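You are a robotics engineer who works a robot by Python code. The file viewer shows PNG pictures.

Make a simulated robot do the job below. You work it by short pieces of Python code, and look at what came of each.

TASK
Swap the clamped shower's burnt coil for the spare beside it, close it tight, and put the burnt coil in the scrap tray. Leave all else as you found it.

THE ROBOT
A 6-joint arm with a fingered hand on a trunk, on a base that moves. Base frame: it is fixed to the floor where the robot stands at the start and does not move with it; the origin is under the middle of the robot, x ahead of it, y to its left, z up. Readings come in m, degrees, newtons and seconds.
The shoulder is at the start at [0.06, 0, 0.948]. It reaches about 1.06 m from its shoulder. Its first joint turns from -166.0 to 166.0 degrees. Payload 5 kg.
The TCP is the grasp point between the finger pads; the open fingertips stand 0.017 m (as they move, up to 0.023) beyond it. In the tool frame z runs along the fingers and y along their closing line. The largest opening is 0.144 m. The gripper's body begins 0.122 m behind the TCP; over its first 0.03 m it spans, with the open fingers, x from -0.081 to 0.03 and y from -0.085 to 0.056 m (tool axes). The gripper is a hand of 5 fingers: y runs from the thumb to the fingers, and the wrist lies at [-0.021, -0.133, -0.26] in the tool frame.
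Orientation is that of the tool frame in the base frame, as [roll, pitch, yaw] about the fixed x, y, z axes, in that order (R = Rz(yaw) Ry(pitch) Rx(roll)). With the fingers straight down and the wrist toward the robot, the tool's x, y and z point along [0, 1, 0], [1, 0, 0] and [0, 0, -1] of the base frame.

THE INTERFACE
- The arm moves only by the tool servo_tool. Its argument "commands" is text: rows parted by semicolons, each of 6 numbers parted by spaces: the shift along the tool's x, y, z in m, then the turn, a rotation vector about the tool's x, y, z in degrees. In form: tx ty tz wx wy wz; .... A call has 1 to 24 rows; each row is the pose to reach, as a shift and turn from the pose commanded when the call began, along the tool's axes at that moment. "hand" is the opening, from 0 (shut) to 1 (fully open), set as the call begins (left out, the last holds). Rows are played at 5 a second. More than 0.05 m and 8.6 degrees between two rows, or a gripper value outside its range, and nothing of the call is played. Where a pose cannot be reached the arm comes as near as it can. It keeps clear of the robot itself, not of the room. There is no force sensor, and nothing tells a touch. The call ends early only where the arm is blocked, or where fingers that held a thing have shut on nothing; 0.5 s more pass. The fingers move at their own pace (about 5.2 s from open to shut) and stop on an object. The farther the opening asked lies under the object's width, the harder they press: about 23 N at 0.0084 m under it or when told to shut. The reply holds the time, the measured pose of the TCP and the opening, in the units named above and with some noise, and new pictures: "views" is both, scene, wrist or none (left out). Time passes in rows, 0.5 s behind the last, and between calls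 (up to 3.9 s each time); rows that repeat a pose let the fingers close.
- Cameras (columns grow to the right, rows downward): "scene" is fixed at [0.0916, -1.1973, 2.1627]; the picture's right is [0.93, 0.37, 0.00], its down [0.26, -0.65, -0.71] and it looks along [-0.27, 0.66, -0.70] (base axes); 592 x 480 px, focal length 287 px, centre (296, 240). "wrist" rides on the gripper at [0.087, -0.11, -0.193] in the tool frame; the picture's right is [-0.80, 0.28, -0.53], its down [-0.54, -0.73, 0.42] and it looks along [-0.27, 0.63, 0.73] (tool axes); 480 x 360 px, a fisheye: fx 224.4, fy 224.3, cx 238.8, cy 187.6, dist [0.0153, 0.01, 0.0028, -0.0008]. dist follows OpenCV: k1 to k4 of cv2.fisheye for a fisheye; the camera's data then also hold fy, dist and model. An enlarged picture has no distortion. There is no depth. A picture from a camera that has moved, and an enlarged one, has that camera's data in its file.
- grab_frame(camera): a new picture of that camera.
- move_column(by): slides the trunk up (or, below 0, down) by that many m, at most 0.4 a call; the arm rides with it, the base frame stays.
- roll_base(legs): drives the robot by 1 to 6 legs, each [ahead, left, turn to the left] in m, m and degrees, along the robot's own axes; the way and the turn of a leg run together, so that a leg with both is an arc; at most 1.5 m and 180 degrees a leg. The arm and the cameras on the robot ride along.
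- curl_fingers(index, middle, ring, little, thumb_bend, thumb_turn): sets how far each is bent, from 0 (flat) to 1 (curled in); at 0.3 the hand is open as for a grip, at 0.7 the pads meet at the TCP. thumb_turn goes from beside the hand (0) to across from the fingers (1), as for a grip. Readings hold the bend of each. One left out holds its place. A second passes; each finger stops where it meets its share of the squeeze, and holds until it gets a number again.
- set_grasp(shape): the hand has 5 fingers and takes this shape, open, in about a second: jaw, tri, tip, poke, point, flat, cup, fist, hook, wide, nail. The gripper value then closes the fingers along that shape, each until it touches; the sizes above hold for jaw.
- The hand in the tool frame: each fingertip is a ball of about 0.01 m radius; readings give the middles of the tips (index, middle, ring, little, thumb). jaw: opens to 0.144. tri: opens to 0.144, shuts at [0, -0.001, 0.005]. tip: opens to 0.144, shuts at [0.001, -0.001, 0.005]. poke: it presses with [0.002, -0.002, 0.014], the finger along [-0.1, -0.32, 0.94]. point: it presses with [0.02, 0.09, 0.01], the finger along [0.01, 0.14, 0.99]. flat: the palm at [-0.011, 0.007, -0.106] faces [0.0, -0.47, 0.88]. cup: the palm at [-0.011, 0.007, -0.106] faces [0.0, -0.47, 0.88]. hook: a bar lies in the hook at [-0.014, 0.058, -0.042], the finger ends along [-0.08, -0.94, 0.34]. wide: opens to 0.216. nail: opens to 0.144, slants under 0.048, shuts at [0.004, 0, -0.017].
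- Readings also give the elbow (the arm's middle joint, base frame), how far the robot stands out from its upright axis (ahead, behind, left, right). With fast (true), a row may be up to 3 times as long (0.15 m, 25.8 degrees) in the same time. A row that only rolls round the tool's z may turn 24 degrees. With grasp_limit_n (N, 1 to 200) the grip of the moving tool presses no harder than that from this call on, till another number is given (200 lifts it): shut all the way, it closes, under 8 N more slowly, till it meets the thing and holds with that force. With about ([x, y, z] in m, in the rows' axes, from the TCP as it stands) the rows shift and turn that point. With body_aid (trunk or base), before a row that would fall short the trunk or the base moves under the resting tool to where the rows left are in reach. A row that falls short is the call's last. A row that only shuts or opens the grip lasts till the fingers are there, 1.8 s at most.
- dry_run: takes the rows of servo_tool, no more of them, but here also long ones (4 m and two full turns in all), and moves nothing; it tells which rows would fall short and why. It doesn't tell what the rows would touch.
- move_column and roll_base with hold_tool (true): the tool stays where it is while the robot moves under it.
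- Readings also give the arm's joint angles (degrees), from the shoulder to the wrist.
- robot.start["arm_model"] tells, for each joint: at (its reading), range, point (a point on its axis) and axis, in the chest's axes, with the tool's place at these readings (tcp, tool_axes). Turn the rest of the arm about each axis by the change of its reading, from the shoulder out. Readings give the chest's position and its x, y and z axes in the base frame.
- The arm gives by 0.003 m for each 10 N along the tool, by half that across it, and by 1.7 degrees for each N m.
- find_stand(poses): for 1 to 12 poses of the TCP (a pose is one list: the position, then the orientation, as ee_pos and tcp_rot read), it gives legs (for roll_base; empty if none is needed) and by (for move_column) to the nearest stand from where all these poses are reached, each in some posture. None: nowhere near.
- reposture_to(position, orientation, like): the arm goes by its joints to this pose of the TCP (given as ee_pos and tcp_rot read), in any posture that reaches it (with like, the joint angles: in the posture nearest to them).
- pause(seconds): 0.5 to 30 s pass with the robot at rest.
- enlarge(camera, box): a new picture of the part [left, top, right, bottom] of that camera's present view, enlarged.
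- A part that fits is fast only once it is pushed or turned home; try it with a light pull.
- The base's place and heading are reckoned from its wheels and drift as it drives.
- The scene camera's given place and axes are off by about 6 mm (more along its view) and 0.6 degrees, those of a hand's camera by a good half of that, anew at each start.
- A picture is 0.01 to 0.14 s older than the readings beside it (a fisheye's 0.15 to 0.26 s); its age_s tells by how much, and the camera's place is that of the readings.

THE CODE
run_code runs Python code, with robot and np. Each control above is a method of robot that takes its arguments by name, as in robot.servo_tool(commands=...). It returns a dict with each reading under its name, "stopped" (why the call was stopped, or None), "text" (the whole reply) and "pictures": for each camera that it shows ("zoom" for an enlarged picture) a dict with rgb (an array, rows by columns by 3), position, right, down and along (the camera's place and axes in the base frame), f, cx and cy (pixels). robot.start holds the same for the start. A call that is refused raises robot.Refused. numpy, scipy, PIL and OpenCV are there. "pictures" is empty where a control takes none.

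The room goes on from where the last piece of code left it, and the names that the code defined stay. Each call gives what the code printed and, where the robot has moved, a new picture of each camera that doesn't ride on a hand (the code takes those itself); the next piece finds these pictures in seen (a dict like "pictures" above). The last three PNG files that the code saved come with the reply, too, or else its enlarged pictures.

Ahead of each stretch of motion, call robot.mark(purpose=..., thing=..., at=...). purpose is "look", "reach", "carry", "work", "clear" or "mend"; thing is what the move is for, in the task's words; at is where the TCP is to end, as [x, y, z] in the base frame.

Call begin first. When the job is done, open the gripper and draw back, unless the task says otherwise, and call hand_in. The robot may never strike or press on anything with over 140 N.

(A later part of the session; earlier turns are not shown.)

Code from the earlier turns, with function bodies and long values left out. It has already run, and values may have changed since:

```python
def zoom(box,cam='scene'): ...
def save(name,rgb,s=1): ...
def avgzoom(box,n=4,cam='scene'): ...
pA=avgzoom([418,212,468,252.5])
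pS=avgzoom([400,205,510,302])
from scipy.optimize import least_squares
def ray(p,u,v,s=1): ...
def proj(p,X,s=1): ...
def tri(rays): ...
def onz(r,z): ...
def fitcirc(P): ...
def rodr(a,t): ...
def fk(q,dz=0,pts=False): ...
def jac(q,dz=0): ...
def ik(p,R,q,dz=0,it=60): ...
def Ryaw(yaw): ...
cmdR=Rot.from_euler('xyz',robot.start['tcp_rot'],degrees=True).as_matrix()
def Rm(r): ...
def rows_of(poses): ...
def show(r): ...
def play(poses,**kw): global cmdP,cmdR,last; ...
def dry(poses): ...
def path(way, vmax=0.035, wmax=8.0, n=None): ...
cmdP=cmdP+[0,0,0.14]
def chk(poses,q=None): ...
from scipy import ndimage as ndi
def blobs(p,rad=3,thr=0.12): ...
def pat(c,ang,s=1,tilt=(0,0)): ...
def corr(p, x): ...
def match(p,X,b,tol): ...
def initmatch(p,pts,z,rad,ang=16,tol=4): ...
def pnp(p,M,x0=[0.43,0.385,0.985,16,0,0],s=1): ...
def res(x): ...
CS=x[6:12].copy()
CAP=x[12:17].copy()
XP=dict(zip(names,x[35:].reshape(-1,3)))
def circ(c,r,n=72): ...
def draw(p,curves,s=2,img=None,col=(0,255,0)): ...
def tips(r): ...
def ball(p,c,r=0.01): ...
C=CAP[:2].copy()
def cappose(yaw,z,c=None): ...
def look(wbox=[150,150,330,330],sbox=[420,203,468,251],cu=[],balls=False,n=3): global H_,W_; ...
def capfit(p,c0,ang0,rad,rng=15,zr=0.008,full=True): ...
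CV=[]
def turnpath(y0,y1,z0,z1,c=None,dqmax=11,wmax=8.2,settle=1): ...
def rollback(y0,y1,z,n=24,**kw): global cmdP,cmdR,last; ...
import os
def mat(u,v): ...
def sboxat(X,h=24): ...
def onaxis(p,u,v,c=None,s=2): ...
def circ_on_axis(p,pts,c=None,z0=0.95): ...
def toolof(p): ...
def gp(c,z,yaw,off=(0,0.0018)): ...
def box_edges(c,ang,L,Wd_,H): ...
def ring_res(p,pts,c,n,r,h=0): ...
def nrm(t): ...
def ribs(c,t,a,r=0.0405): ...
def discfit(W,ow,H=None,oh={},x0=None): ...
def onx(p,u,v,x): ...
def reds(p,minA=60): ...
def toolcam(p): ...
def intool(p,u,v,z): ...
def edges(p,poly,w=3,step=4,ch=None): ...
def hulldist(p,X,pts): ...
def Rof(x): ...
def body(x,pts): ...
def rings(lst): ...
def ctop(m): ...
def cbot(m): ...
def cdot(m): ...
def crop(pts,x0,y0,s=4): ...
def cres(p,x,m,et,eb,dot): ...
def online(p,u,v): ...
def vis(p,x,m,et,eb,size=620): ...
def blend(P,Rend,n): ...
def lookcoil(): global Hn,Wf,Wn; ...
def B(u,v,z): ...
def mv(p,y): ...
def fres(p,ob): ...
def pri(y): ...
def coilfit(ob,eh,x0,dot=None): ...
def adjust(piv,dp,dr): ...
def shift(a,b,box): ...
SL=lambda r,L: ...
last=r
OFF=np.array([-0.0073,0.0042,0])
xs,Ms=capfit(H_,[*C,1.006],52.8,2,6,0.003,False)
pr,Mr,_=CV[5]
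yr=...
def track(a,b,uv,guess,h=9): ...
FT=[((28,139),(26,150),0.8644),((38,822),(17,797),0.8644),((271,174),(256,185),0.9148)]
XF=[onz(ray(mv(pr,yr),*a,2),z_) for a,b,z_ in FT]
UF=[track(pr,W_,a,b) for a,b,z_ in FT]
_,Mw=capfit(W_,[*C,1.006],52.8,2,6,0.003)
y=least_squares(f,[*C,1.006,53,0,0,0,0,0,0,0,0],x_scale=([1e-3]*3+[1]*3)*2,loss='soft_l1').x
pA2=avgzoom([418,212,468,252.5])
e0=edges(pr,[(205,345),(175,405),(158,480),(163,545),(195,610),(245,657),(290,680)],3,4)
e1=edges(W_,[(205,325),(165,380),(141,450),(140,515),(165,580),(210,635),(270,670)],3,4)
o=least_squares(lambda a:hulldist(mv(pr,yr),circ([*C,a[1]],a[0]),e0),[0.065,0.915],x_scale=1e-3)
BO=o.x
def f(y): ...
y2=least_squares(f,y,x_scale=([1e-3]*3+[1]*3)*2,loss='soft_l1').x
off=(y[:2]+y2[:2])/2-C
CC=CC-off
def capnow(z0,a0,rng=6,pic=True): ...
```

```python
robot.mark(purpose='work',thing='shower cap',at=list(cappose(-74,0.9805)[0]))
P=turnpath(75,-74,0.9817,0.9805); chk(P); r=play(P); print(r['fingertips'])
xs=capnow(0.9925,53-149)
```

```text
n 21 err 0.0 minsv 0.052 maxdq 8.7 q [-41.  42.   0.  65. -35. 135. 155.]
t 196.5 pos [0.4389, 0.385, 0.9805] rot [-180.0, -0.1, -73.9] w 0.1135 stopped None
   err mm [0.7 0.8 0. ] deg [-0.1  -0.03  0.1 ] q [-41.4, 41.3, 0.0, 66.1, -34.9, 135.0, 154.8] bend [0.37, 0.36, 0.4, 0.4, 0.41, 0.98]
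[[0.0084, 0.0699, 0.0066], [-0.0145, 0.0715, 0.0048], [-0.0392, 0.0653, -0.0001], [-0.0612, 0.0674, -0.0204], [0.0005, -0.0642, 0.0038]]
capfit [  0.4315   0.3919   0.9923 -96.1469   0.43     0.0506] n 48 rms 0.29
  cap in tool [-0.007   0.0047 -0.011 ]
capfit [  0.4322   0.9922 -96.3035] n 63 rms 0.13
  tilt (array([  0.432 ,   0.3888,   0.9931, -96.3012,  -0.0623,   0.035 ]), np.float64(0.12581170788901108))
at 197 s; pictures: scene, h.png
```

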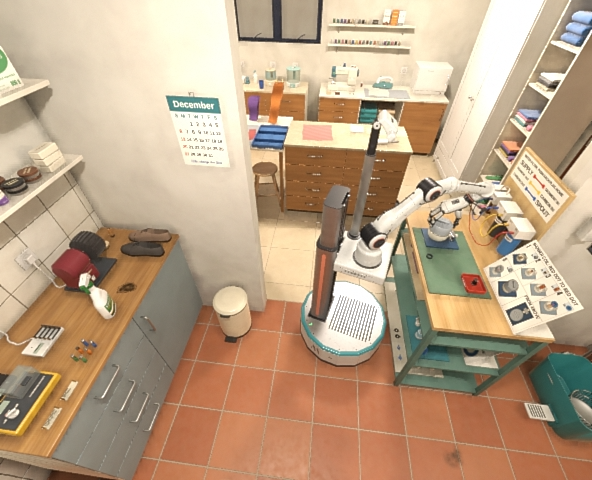

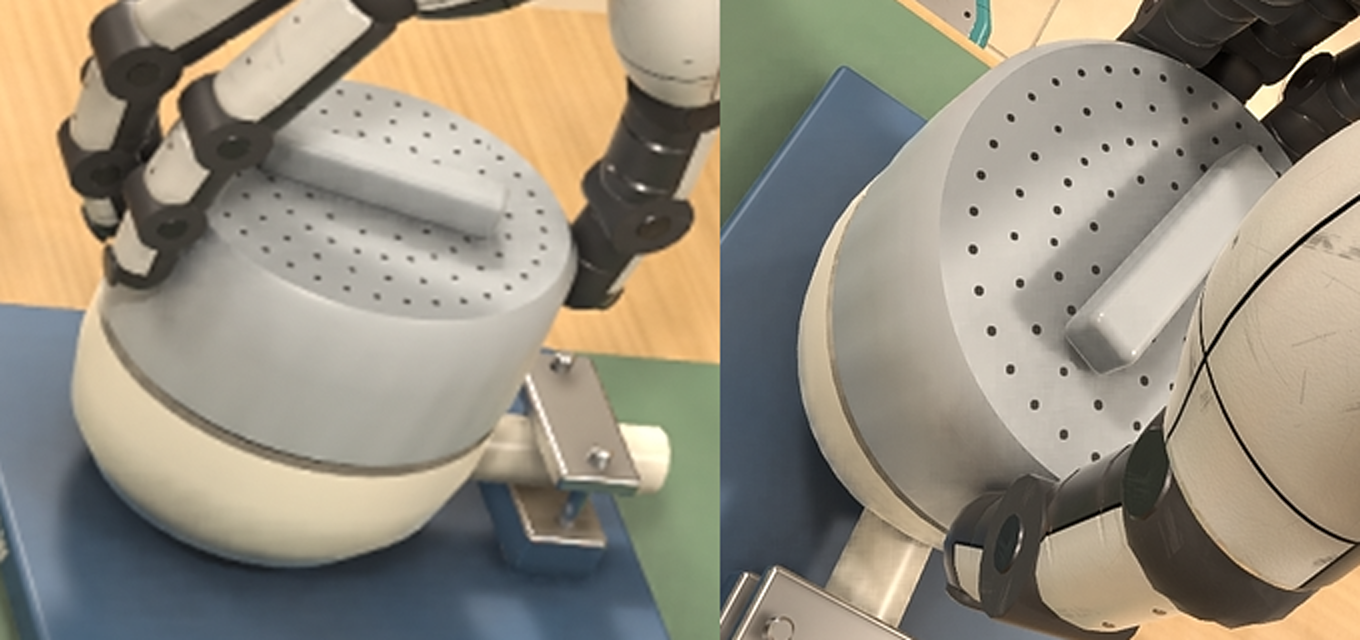

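```python
def regrip(zt,y1=246):
    global OFF
    z_=zt-0.0104
    robot.mark(purpose='reach',thing='shower cap',at=list(cappose(y1,z_)[0]))
    r=play([(cmdP,cmdR)],hand=1.0); assert r['gripper_width']>0.128
    OFF=np.array([-0.008,0.0005,0])
    P=turnpath(-74,112,z_,z_,dqmax=14,wmax=8.5,settle=0); chk(P); r=play(P); assert not r['stopped']
    P=turnpath(112,y1,z_,z_,dqmax=14,wmax=8.5,settle=0); chk(P); r=play(P); assert not r['stopped']
    r=play([(cmdP,cmdR)]*2,hand=0.65); print(r['fingertips']); return z_
z=regrip(0.9922)
assert 0.105<last['gripper_width']<0.124
robot.mark(purpose='work',thing='shower cap',at=list(cappose(-74,z-0.003)[0]))
P=turnpath(246,112,z,z-0.0014,dqmax=12,settle=0); chk(P); r=play(P); assert not r['stopped']
P=turnpath(112,-74,z-0.0014,z-0.003,dqmax=12,wmax=8.5,settle=1); chk(P); r=play(P)
xs=capnow(0.9895,-96.3-320+360)
```

```text
t 198.9 pos [0.4389, 0.3847, 0.9821] rot [179.8, 0.1, -73.8] w 0.1337 stopped None
   err mm [0.7 0.5 1.6] deg [0.04 0.22 0.2 ] q [-41.3, 41.4, 0.0, 66.0, -34.8, 135.2, 154.5] bend [0.31, 0.3, 0.3, 0.3, 0.34, 0.97]
n 23 err 0.0 minsv 0.053 maxdq 9.2 q [-52.   2.   0. 122. -48.  33.  53.]
t 204.4 pos [0.428, 0.3971, 0.9823] rot [-179.7, 0.0, 112.3] w 0.1337 stopped None
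   err mm [-0.7 -0.2  0.5] deg [-0.11  0.28  0.3 ] q [-52.1, 1.9, 0.0, 122.1, -46.9, 33.0, 51.2] bend [0.31, 0.3, 0.3, 0.3, 0.34, 0.97]
n 21 err 0.0 minsv 0.043 maxdq 13.3 q [ -35.   32.    0.   82.   -3.  107. -162.]
t 209.4 pos [0.4283, 0.3816, 0.9829] rot [179.6, 0.2, -113.9] w 0.1337 stopped None
   err mm [-1.1 -0.9  1.1] deg [0.35 0.28 0.1 ] q [-34.6, 31.0, 0.0, 82.6, -2.7, 107.0, -162.8] bend [0.31, 0.3, 0.3, 0.3, 0.34, 0.97]
t 210.9 pos [0.4316, 0.3817, 0.9808] rot [179.7, 0.1, -114.2] w 0.1152 stopped None
   err mm [ 2.2 -0.8 -1. ] deg [ 0.21  0.23 -0.2 ] q [-34.5, 31.0, 0.0, 82.7, -2.7, 106.8, -162.5] bend [0.38, 0.37, 0.4, 0.41, 0.39, 0.98]
[[0.0088, 0.0666, 0.0064], [-0.016, 0.0696, 0.0053], [-0.0382, 0.0639, -0.0002], [-0.0613, 0.0658, -0.0201], [0.0002, -0.0678, 0.0042]]
n 22 err 0.0 minsv 0.042 maxdq 12.1 q [-52.   3.   0. 122. -48.  33.  53.]
t 215.6 pos [0.4281, 0.3966, 0.9802] rot [179.9, -0.4, 112.3] w 0.114 stopped None
   err mm [-0.6 -0.7 -0.2] deg [0.41 0.06 0.3 ] q [-52.1, 1.7, 0.0, 122.7, -47.7, 32.1, 52.8] bend [0.38, 0.37, 0.41, 0.41, 0.39, 0.99]
n 24 err 0.0 minsv 0.054 maxdq 9.2 q [-41.  41.   0.  67. -34. 134. 156.]
t 220.6 pos [0.4356, 0.3827, 0.9787] rot [179.6, -0.2, -74.1] w 0.1143 stopped None
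   err mm [ 0.7  0.2 -0.1] deg [-0.3   0.33 -0.1 ] q [-41.3, 40.9, 0.0, 67.3, -34.3, 134.3, 155.3] bend [0.38, 0.37, 0.41, 0.41, 0.39, 0.99]
capfit [  0.4309   0.3889   0.9903 -55.4756   0.1      0.0996] n 46 rms 0.12
  cap in tool [-0.0087  0.0013 -0.0111]
capfit [  0.4322   0.9896 -55.4089] n 63 rms 0.19
  tilt (array([  0.4319,   0.3887,   0.9905, -55.4038,  -0.026 ,   0.0369]), np.float64(0.18931387881858058))
at 221 s; pictures: scene, h.png
```

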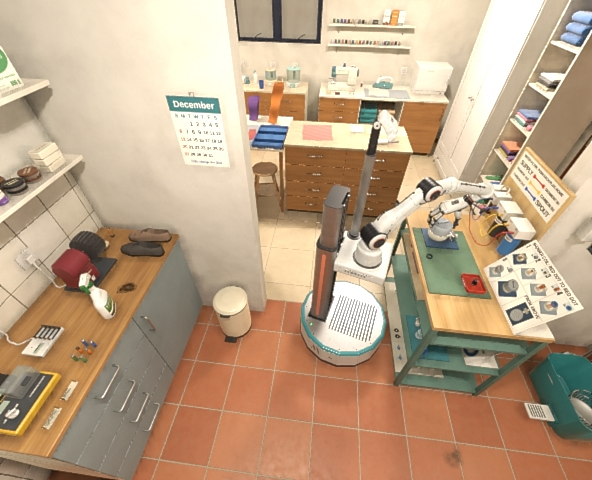

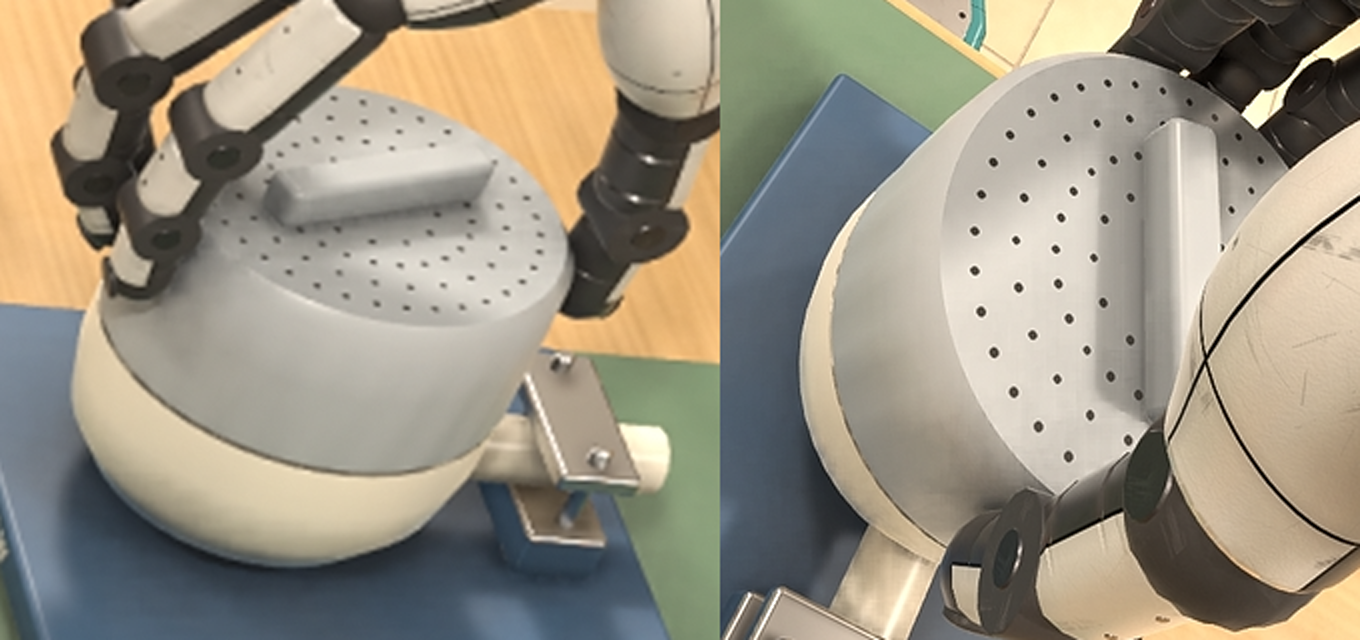

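```python
z=regrip(0.9896)
assert 0.105<last['gripper_width']<0.124
robot.mark(purpose='work',thing='shower cap',at=list(cappose(-10,z-0.0025)[0]))
P=turnpath(246,112,z,z-0.0014,dqmax=12,settle=0); chk(P); r=play(P); assert not r['stopped']
P=turnpath(112,4,z-0.0014,z-0.0024,dqmax=12,wmax=8.3,settle=0)+[cappose(y_,z-0.0024) for y_ in (1,-2,-4.5,-7,-7)]; chk(P); r=play(P); print(r['fingertips'])
xs=capnow(0.9875,-55.4-253+360); print('free turning would give',-55.4-253+360)
```

```text
t 222.5 pos [0.4352, 0.3826, 0.9787] rot [179.8, 0.1, -74.0] w 0.1373 stopped None
   err mm [ 0.3  0.1 -0.1] deg [0.04 0.22 0.  ] q [-41.3, 40.7, 0.0, 67.5, -34.0, 133.9, 155.2] bend [0.31, 0.3, 0.3, 0.31, 0.33, 0.97]
n 23 err 0.0 minsv 0.054 maxdq 9.1 q [-52.   3.   0. 122. -48.  33.  53.]
t 228.0 pos [0.4282, 0.3963, 0.9795] rot [-179.7, -0.1, 112.0] w 0.1373 stopped None
   err mm [-0.5 -1.   0.3] deg [-0.02  0.32  0.  ] q [-52.1, 2.1, 0.0, 122.3, -47.6, 32.8, 52.2] bend [0.31, 0.3, 0.3, 0.31, 0.33, 0.97]
n 21 err 0.0 minsv 0.042 maxdq 13.4 q [ -35.   32.    0.   82.   -3.  107. -162.]
t 232.9 pos [0.4297, 0.3844, 0.9805] rot [179.9, -0.1, -113.7] w 0.1373 stopped None
   err mm [0.3 1.9 1.3] deg [-0.05  0.13  0.3 ] q [-34.7, 31.2, 0.0, 82.5, -3.0, 106.9, -162.6] bend [0.31, 0.3, 0.3, 0.31, 0.33, 0.97]
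t 234.4 pos [0.4311, 0.3819, 0.979] rot [-179.8, -0.2, -113.9] w 0.1162 stopped None
   err mm [ 1.7 -0.6 -0.2] deg [-0.26 -0.1   0.1 ] q [-34.7, 31.3, 0.0, 82.4, -3.2, 106.7, -162.4] bend [0.37, 0.36, 0.4, 0.41, 0.39, 0.98]
[[0.0092, 0.0691, 0.0052], [-0.0167, 0.0713, 0.0054], [-0.0393, 0.065, 0.0003], [-0.0593, 0.0645, -0.0182], [-0.0003, -0.0663, 0.0038]]
n 23 err 0.0 minsv 0.041 maxdq 11.6 q [-52.   3.   0. 122. -49.  32.  53.]
t 239.3 pos [0.4278, 0.3951, 0.979] rot [179.9, 0.0, 112.3] w 0.1144 stopped None
   err mm [-0.9 -2.2  1.2] deg [ 0.04 -0.09  0.3 ] q [-52.2, 2.0, 0.0, 122.7, -48.2, 32.4, 53.0] bend [0.37, 0.37, 0.4, 0.41, 0.41, 0.99]
n 20 err 0.0 minsv 0.07 maxdq 8.1 q [-54.  38.   0.  73. -63. 128. 107.]
t 243.4 pos [0.4409, 0.3905, 0.9769] rot [-179.9, -0.1, -5.4] w 0.1137 stopped None
   err mm [0.7 1.  0.1] deg [ 0.09 -0.11  1.6 ] q [-54.7, 36.8, 0.0, 74.0, -62.9, 127.0, 106.6] bend [0.37, 0.36, 0.4, 0.41, 0.41, 0.99]
[[0.0092, 0.0691, 0.0052], [-0.0164, 0.0707, 0.0051], [-0.0393, 0.065, 0.0003], [-0.0593, 0.0645, -0.0182], [-0.0004, -0.0671, 0.0034]]
capfit [ 0.4324  0.3887  0.9881 54.2122  0.0096  0.0679] n 48 rms 0.12
  cap in tool [-0.0088  0.0024 -0.0106]
capfit [ 0.4322  0.9874 53.8594] n 12 rms 0.56
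free turning would give 51.60000000000002
at 243 s; pictures: scene, h.png
```

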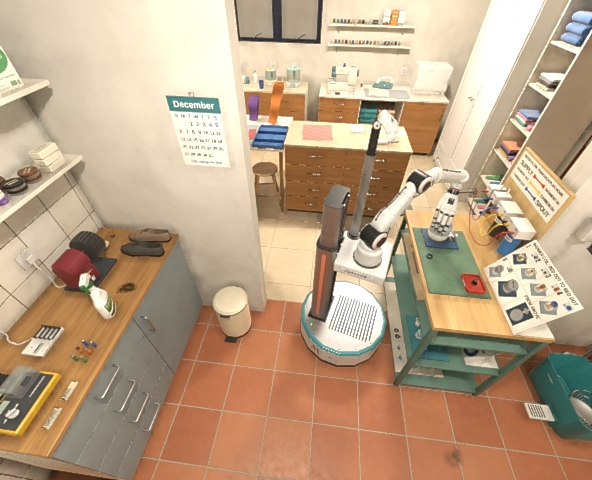

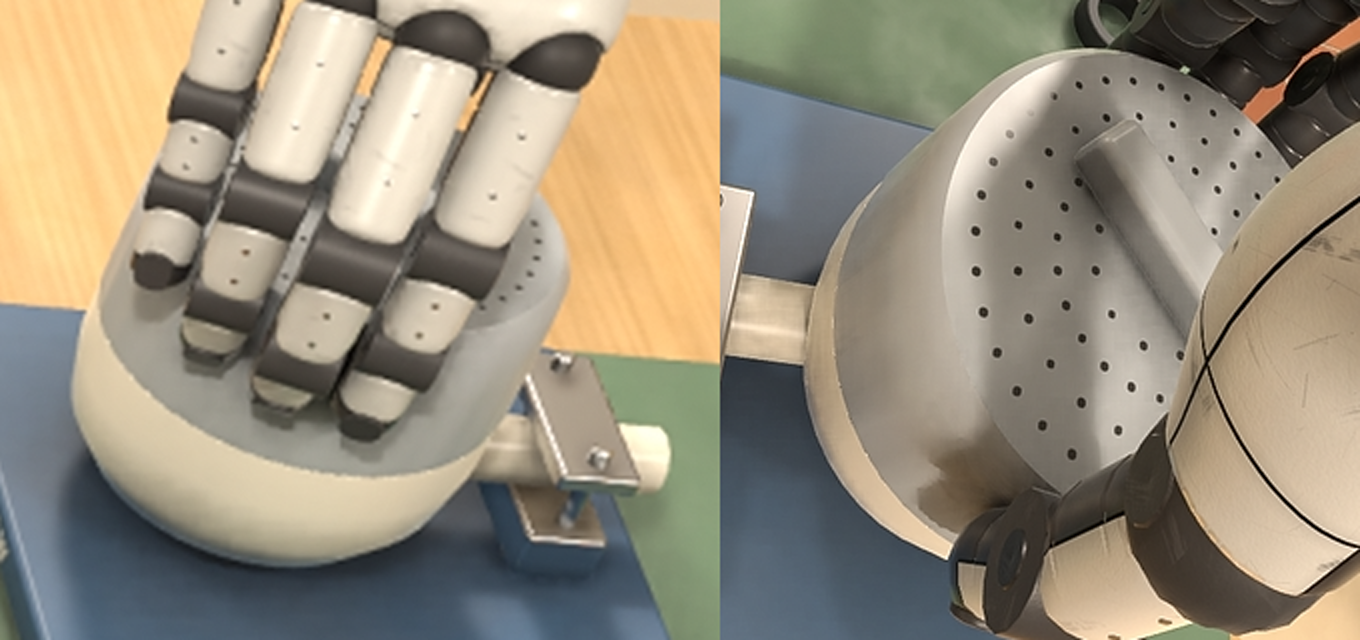

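```python
r=play([cappose(y_,z-0.0024) for y_ in (-8.2,-9.4,-10.5,-10.5)]); print(r['fingertips'])
xs=capnow(0.9875,52); print('free turning would give',54.2-3.5)
```

```text
t 244.3 pos [0.4413, 0.39, 0.9766] rot [179.9, -0.2, -8.1] w 0.1147 stopped None
   err mm [ 1.2  0.9 -0.2] deg [-0.13 -0.18  2.4 ] q [-54.2, 37.6, 0.0, 72.8, -63.0, 128.8, 107.3] bend [0.37, 0.36, 0.4, 0.41, 0.4, 0.99]
[[0.0092, 0.0691, 0.0052], [-0.0149, 0.0715, 0.0047], [-0.0393, 0.065, 0.0003], [-0.0593, 0.0645, -0.0182], [-0.0035, -0.0675, 0.0038]]
capfit [ 0.4331  0.3887  0.9881 52.403  -0.0174  0.0425] n 53 rms 0.09
  cap in tool [-0.0089  0.0026 -0.0107]
capfit [ 0.4321  0.9875 52.7179] n 11 rms 0.89
free turning would give 50.7
at 244 s; pictures: scene, h.png
```

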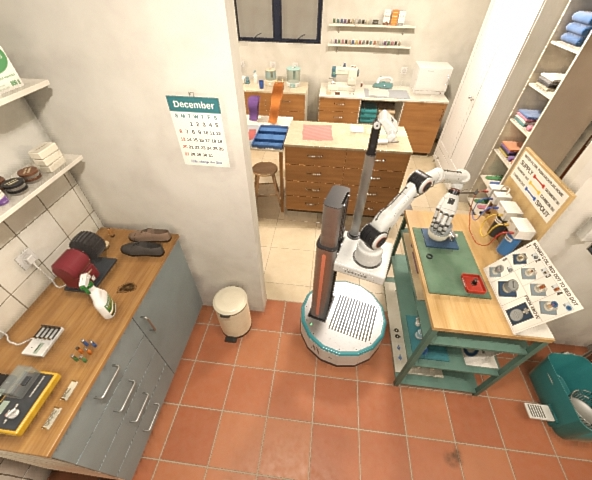

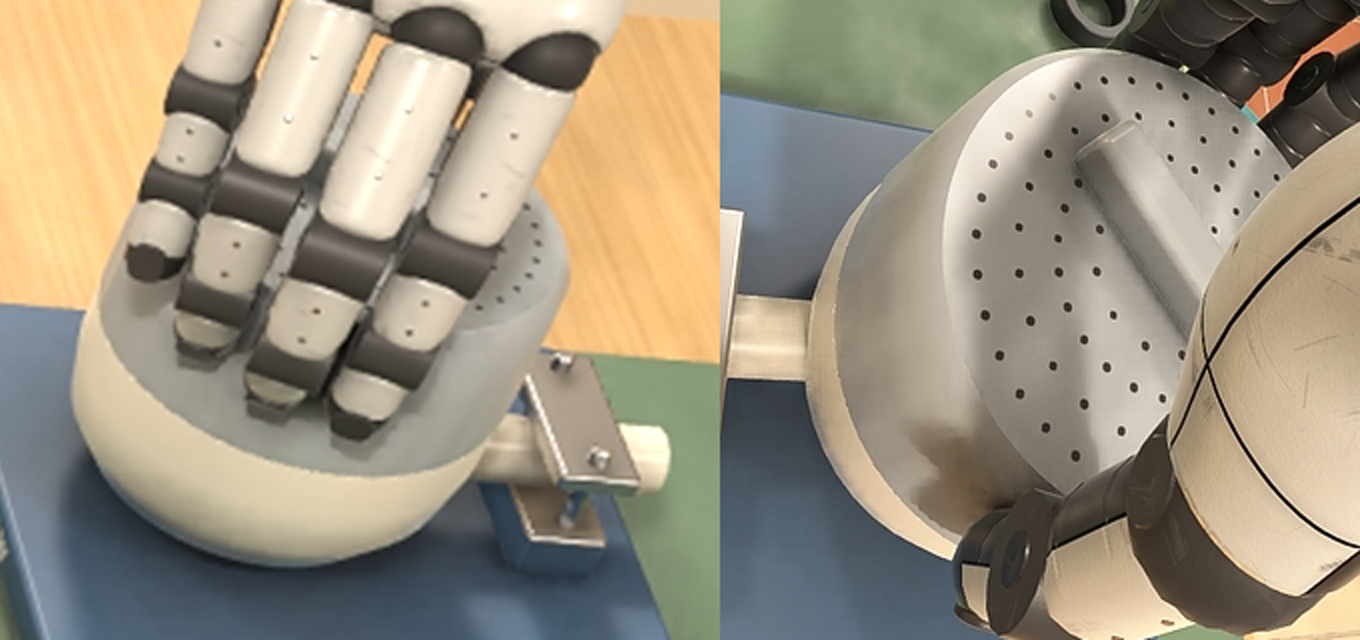

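```python
Hprev=H_
r=play([cappose(y_,z-0.0024) for y_ in (-11.5,-12.5,-12.5)]); print(r['fingertips'])
xs=capnow(0.9875,52); print('holes moved px',shift(H_,Hprev,(335,232,375,258)),shift(H_,Hprev,(361,198,376,238))); os.remove('h.png')
save('h.png',np.hstack([H_['rgb'][170:290,300:400],Hprev['rgb'][170:290,300:400]]),4)
```

```text
t 245.2 pos [0.44, 0.3906, 0.9771] rot [180.0, 0.0, -9.6] w 0.1148 stopped None
   err mm [-0.1  1.8  0.3] deg [0.  0.  2.9] q [-54.0, 37.8, 0.0, 72.4, -62.7, 129.6, 107.7] bend [0.37, 0.36, 0.4, 0.41, 0.4, 0.99]
[[0.0104, 0.0684, 0.0054], [-0.0173, 0.0712, 0.005], [-0.0393, 0.065, 0.0003], [-0.0593, 0.0645, -0.0182], [-0.0035, -0.0675, 0.0038]]
capfit [ 0.432   0.3884  0.9873 52.732   0.098   0.009 ] n 54 rms 0.12
  cap in tool [-0.0092  0.0027 -0.0106]
capfit [ 0.4322  0.9875 52.6301] n 14 rms 0.19
holes moved px [-0.4136 -0.2416] [ 0.0041 -0.0353]
at 245 s; pictures: scene, h.png
```

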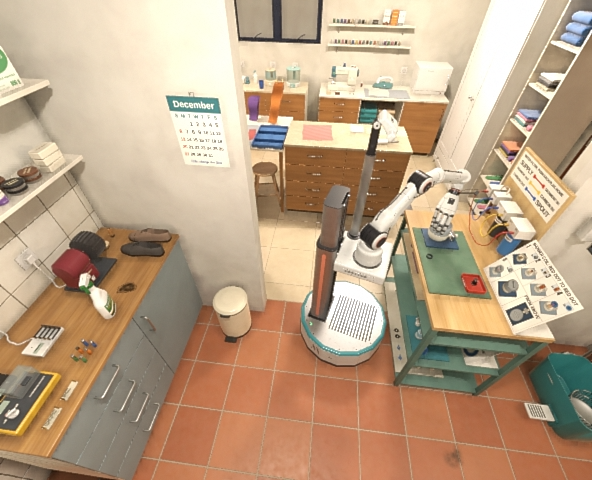

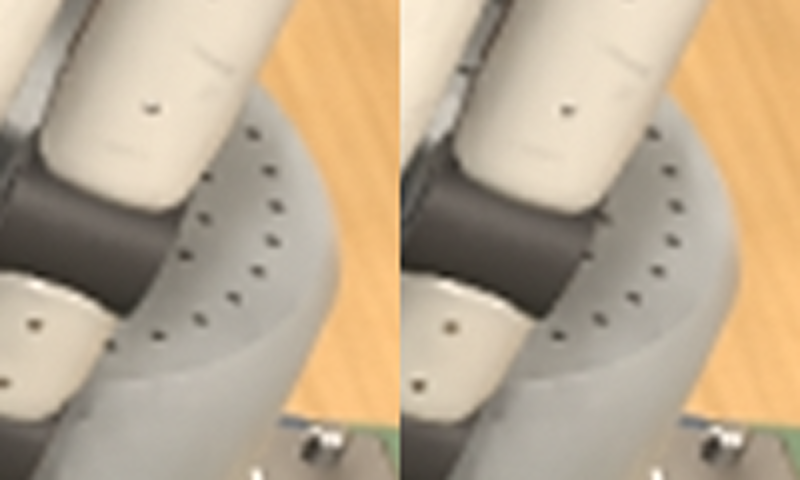

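```python
robot.mark(purpose='clear',thing='shower cap',at=[0.32,0.43,1.13])
r=play([(cmdP,cmdR)],hand=1.0); assert r['gripper_width']>0.128
P=path([(*cmdP,-12.5),(cmdP[0],cmdP[1],1.02,-12.5),(cmdP[0]-0.012,cmdP[1]+0.004,1.06,-5),(0.32,0.43,1.13,35)],vmax=0.028); chk(P); r=play(P)
E1=corr(avgzoom([418,212,468,252.5],6),CS); E2=avgzoom([400,205,510,302])
np.set_printoptions(precision=5)
capfit(E1,CAP[:3],52.7,2.2,3,0.002,False); capfit(corr(pA,CS),CAP[:3],15.7,2.2,3,0.002,False)
save('a.png',np.hstack([E1['rgb'],pA['rgb']]),1.5); save('b.png',np.hstack([E2['rgb'],pS['rgb']]),1.5)
E3=robot.enlarge(camera='scene',box=[460,135,590,260])['pictures']['zoom']
f0=robot.start['pictures']['scene']['rgb']; f1=robot.grab_frame(camera='scene')['pictures']['scene']['rgb']
save('c.png',np.hstack([f1[130:400,380:592],f0[130:400,380:592]]),3)
```

```text
t 247.0 pos [0.4406, 0.3885, 0.9777] rot [-179.9, 0.1, -12.5] w 0.1361 stopped None
   err mm [ 0.5 -0.3  0.9] deg [ 0.12  0.08 -0.  ] q [-53.3, 38.3, 0.0, 71.6, -62.3, 131.1, 109.0] bend [0.32, 0.3, 0.3, 0.3, 0.34, 0.97]
n 10 err 0.0 minsv 0.054 maxdq 5.5 q [-72.  17.   0.  82. -77. 131.  79.]
t 249.6 pos [0.319, 0.4291, 1.129] rot [179.8, -0.2, 35.0] w 0.1361 stopped None
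   err mm [-1.  -0.9 -1. ] deg [-0.05 -0.28 -0.  ] q [-72.6, 16.5, 0.0, 82.5, -76.9, 130.4, 79.2] bend [0.32, 0.3, 0.3, 0.3, 0.34, 0.97]
capfit [ 0.43222  0.98733 52.69239] n 77 rms 0.13
capfit [ 0.43217  0.98729 15.69876] n 82 rms 0.14
at 252 s; pictures: scene, a.png, b.png, c.png
```

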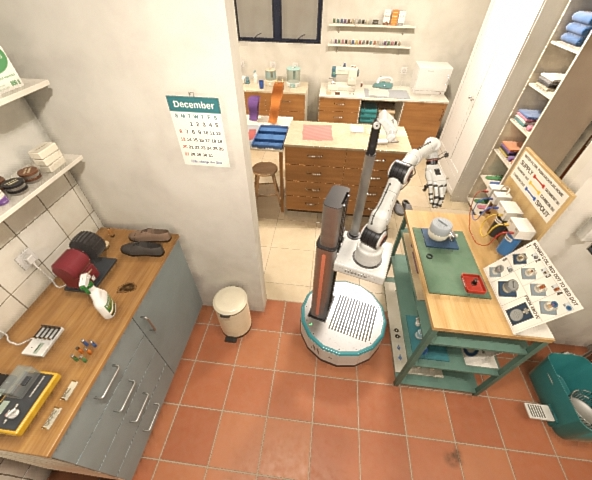

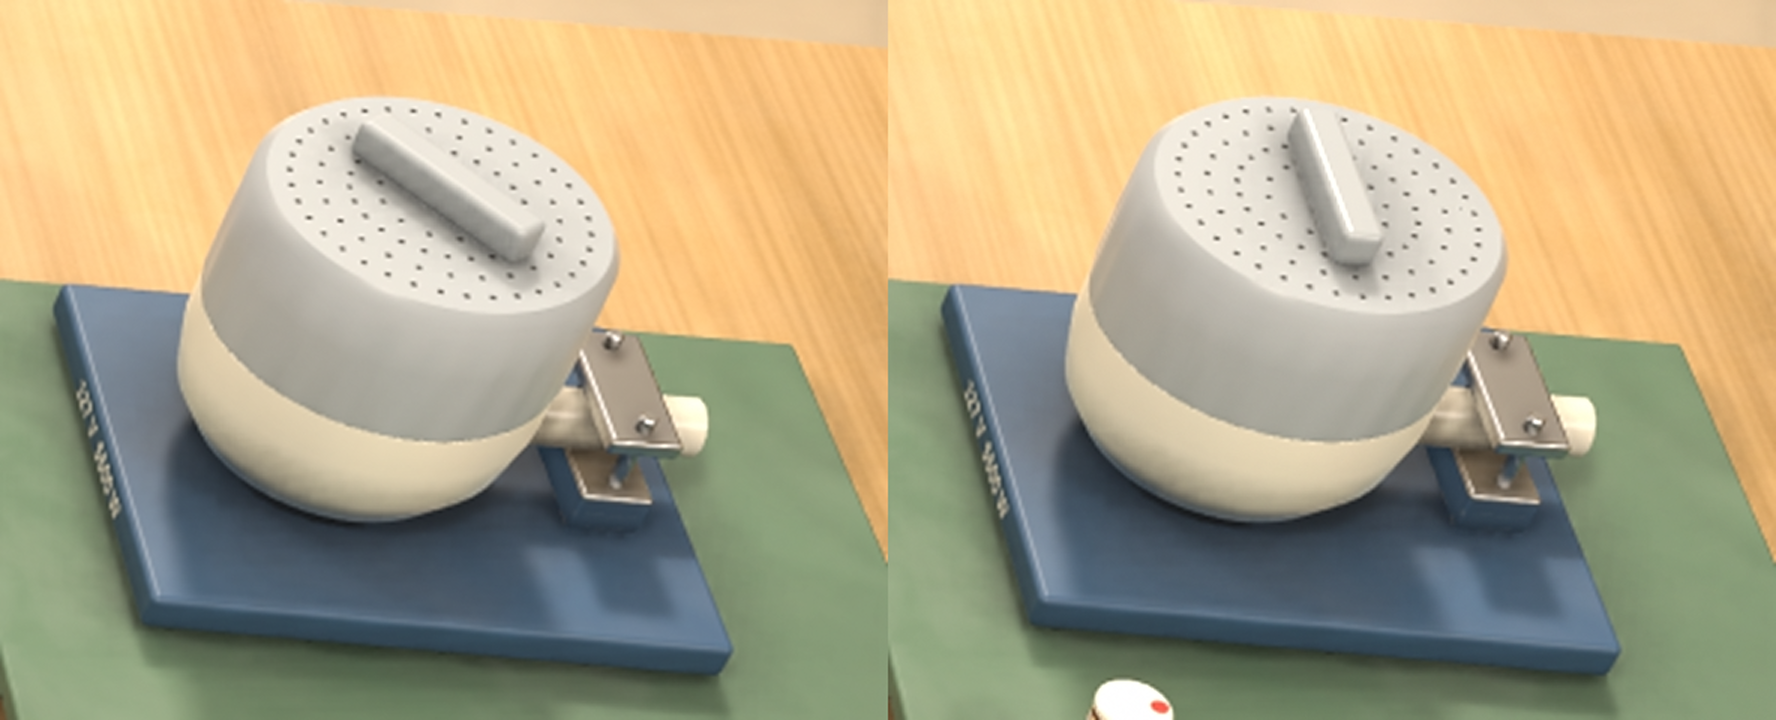

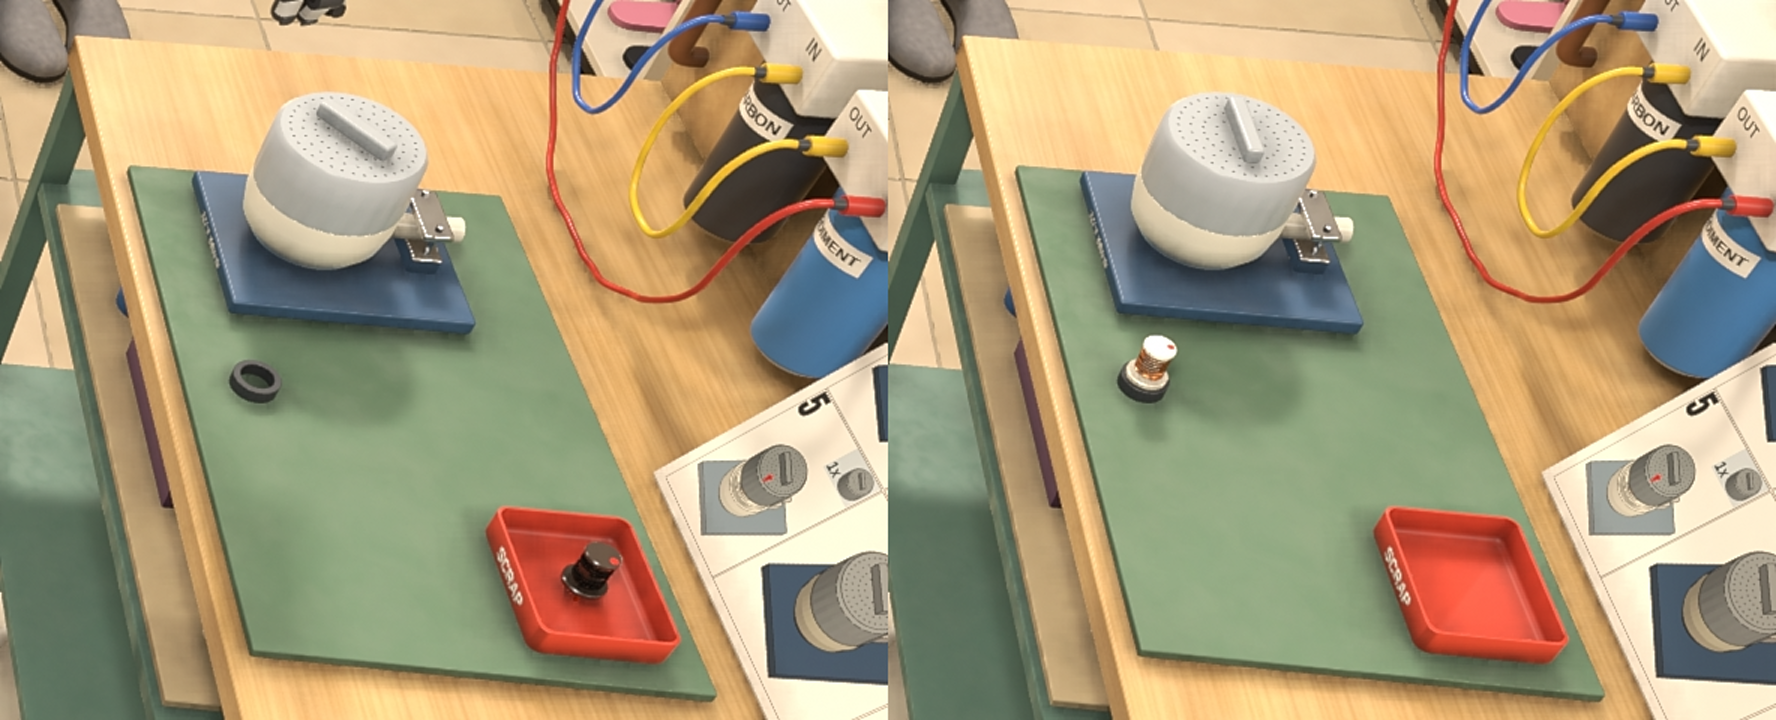

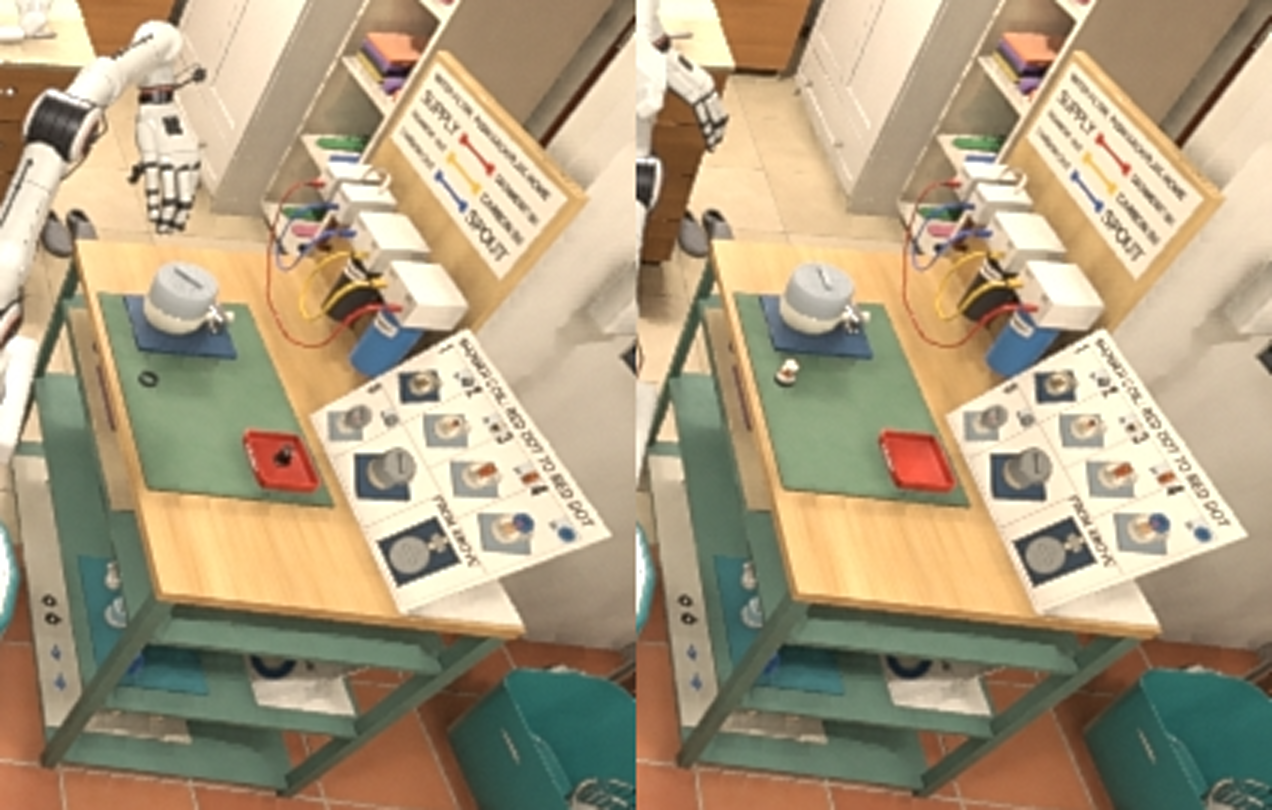

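Request:
hand_in()

```text
Handed in.
```

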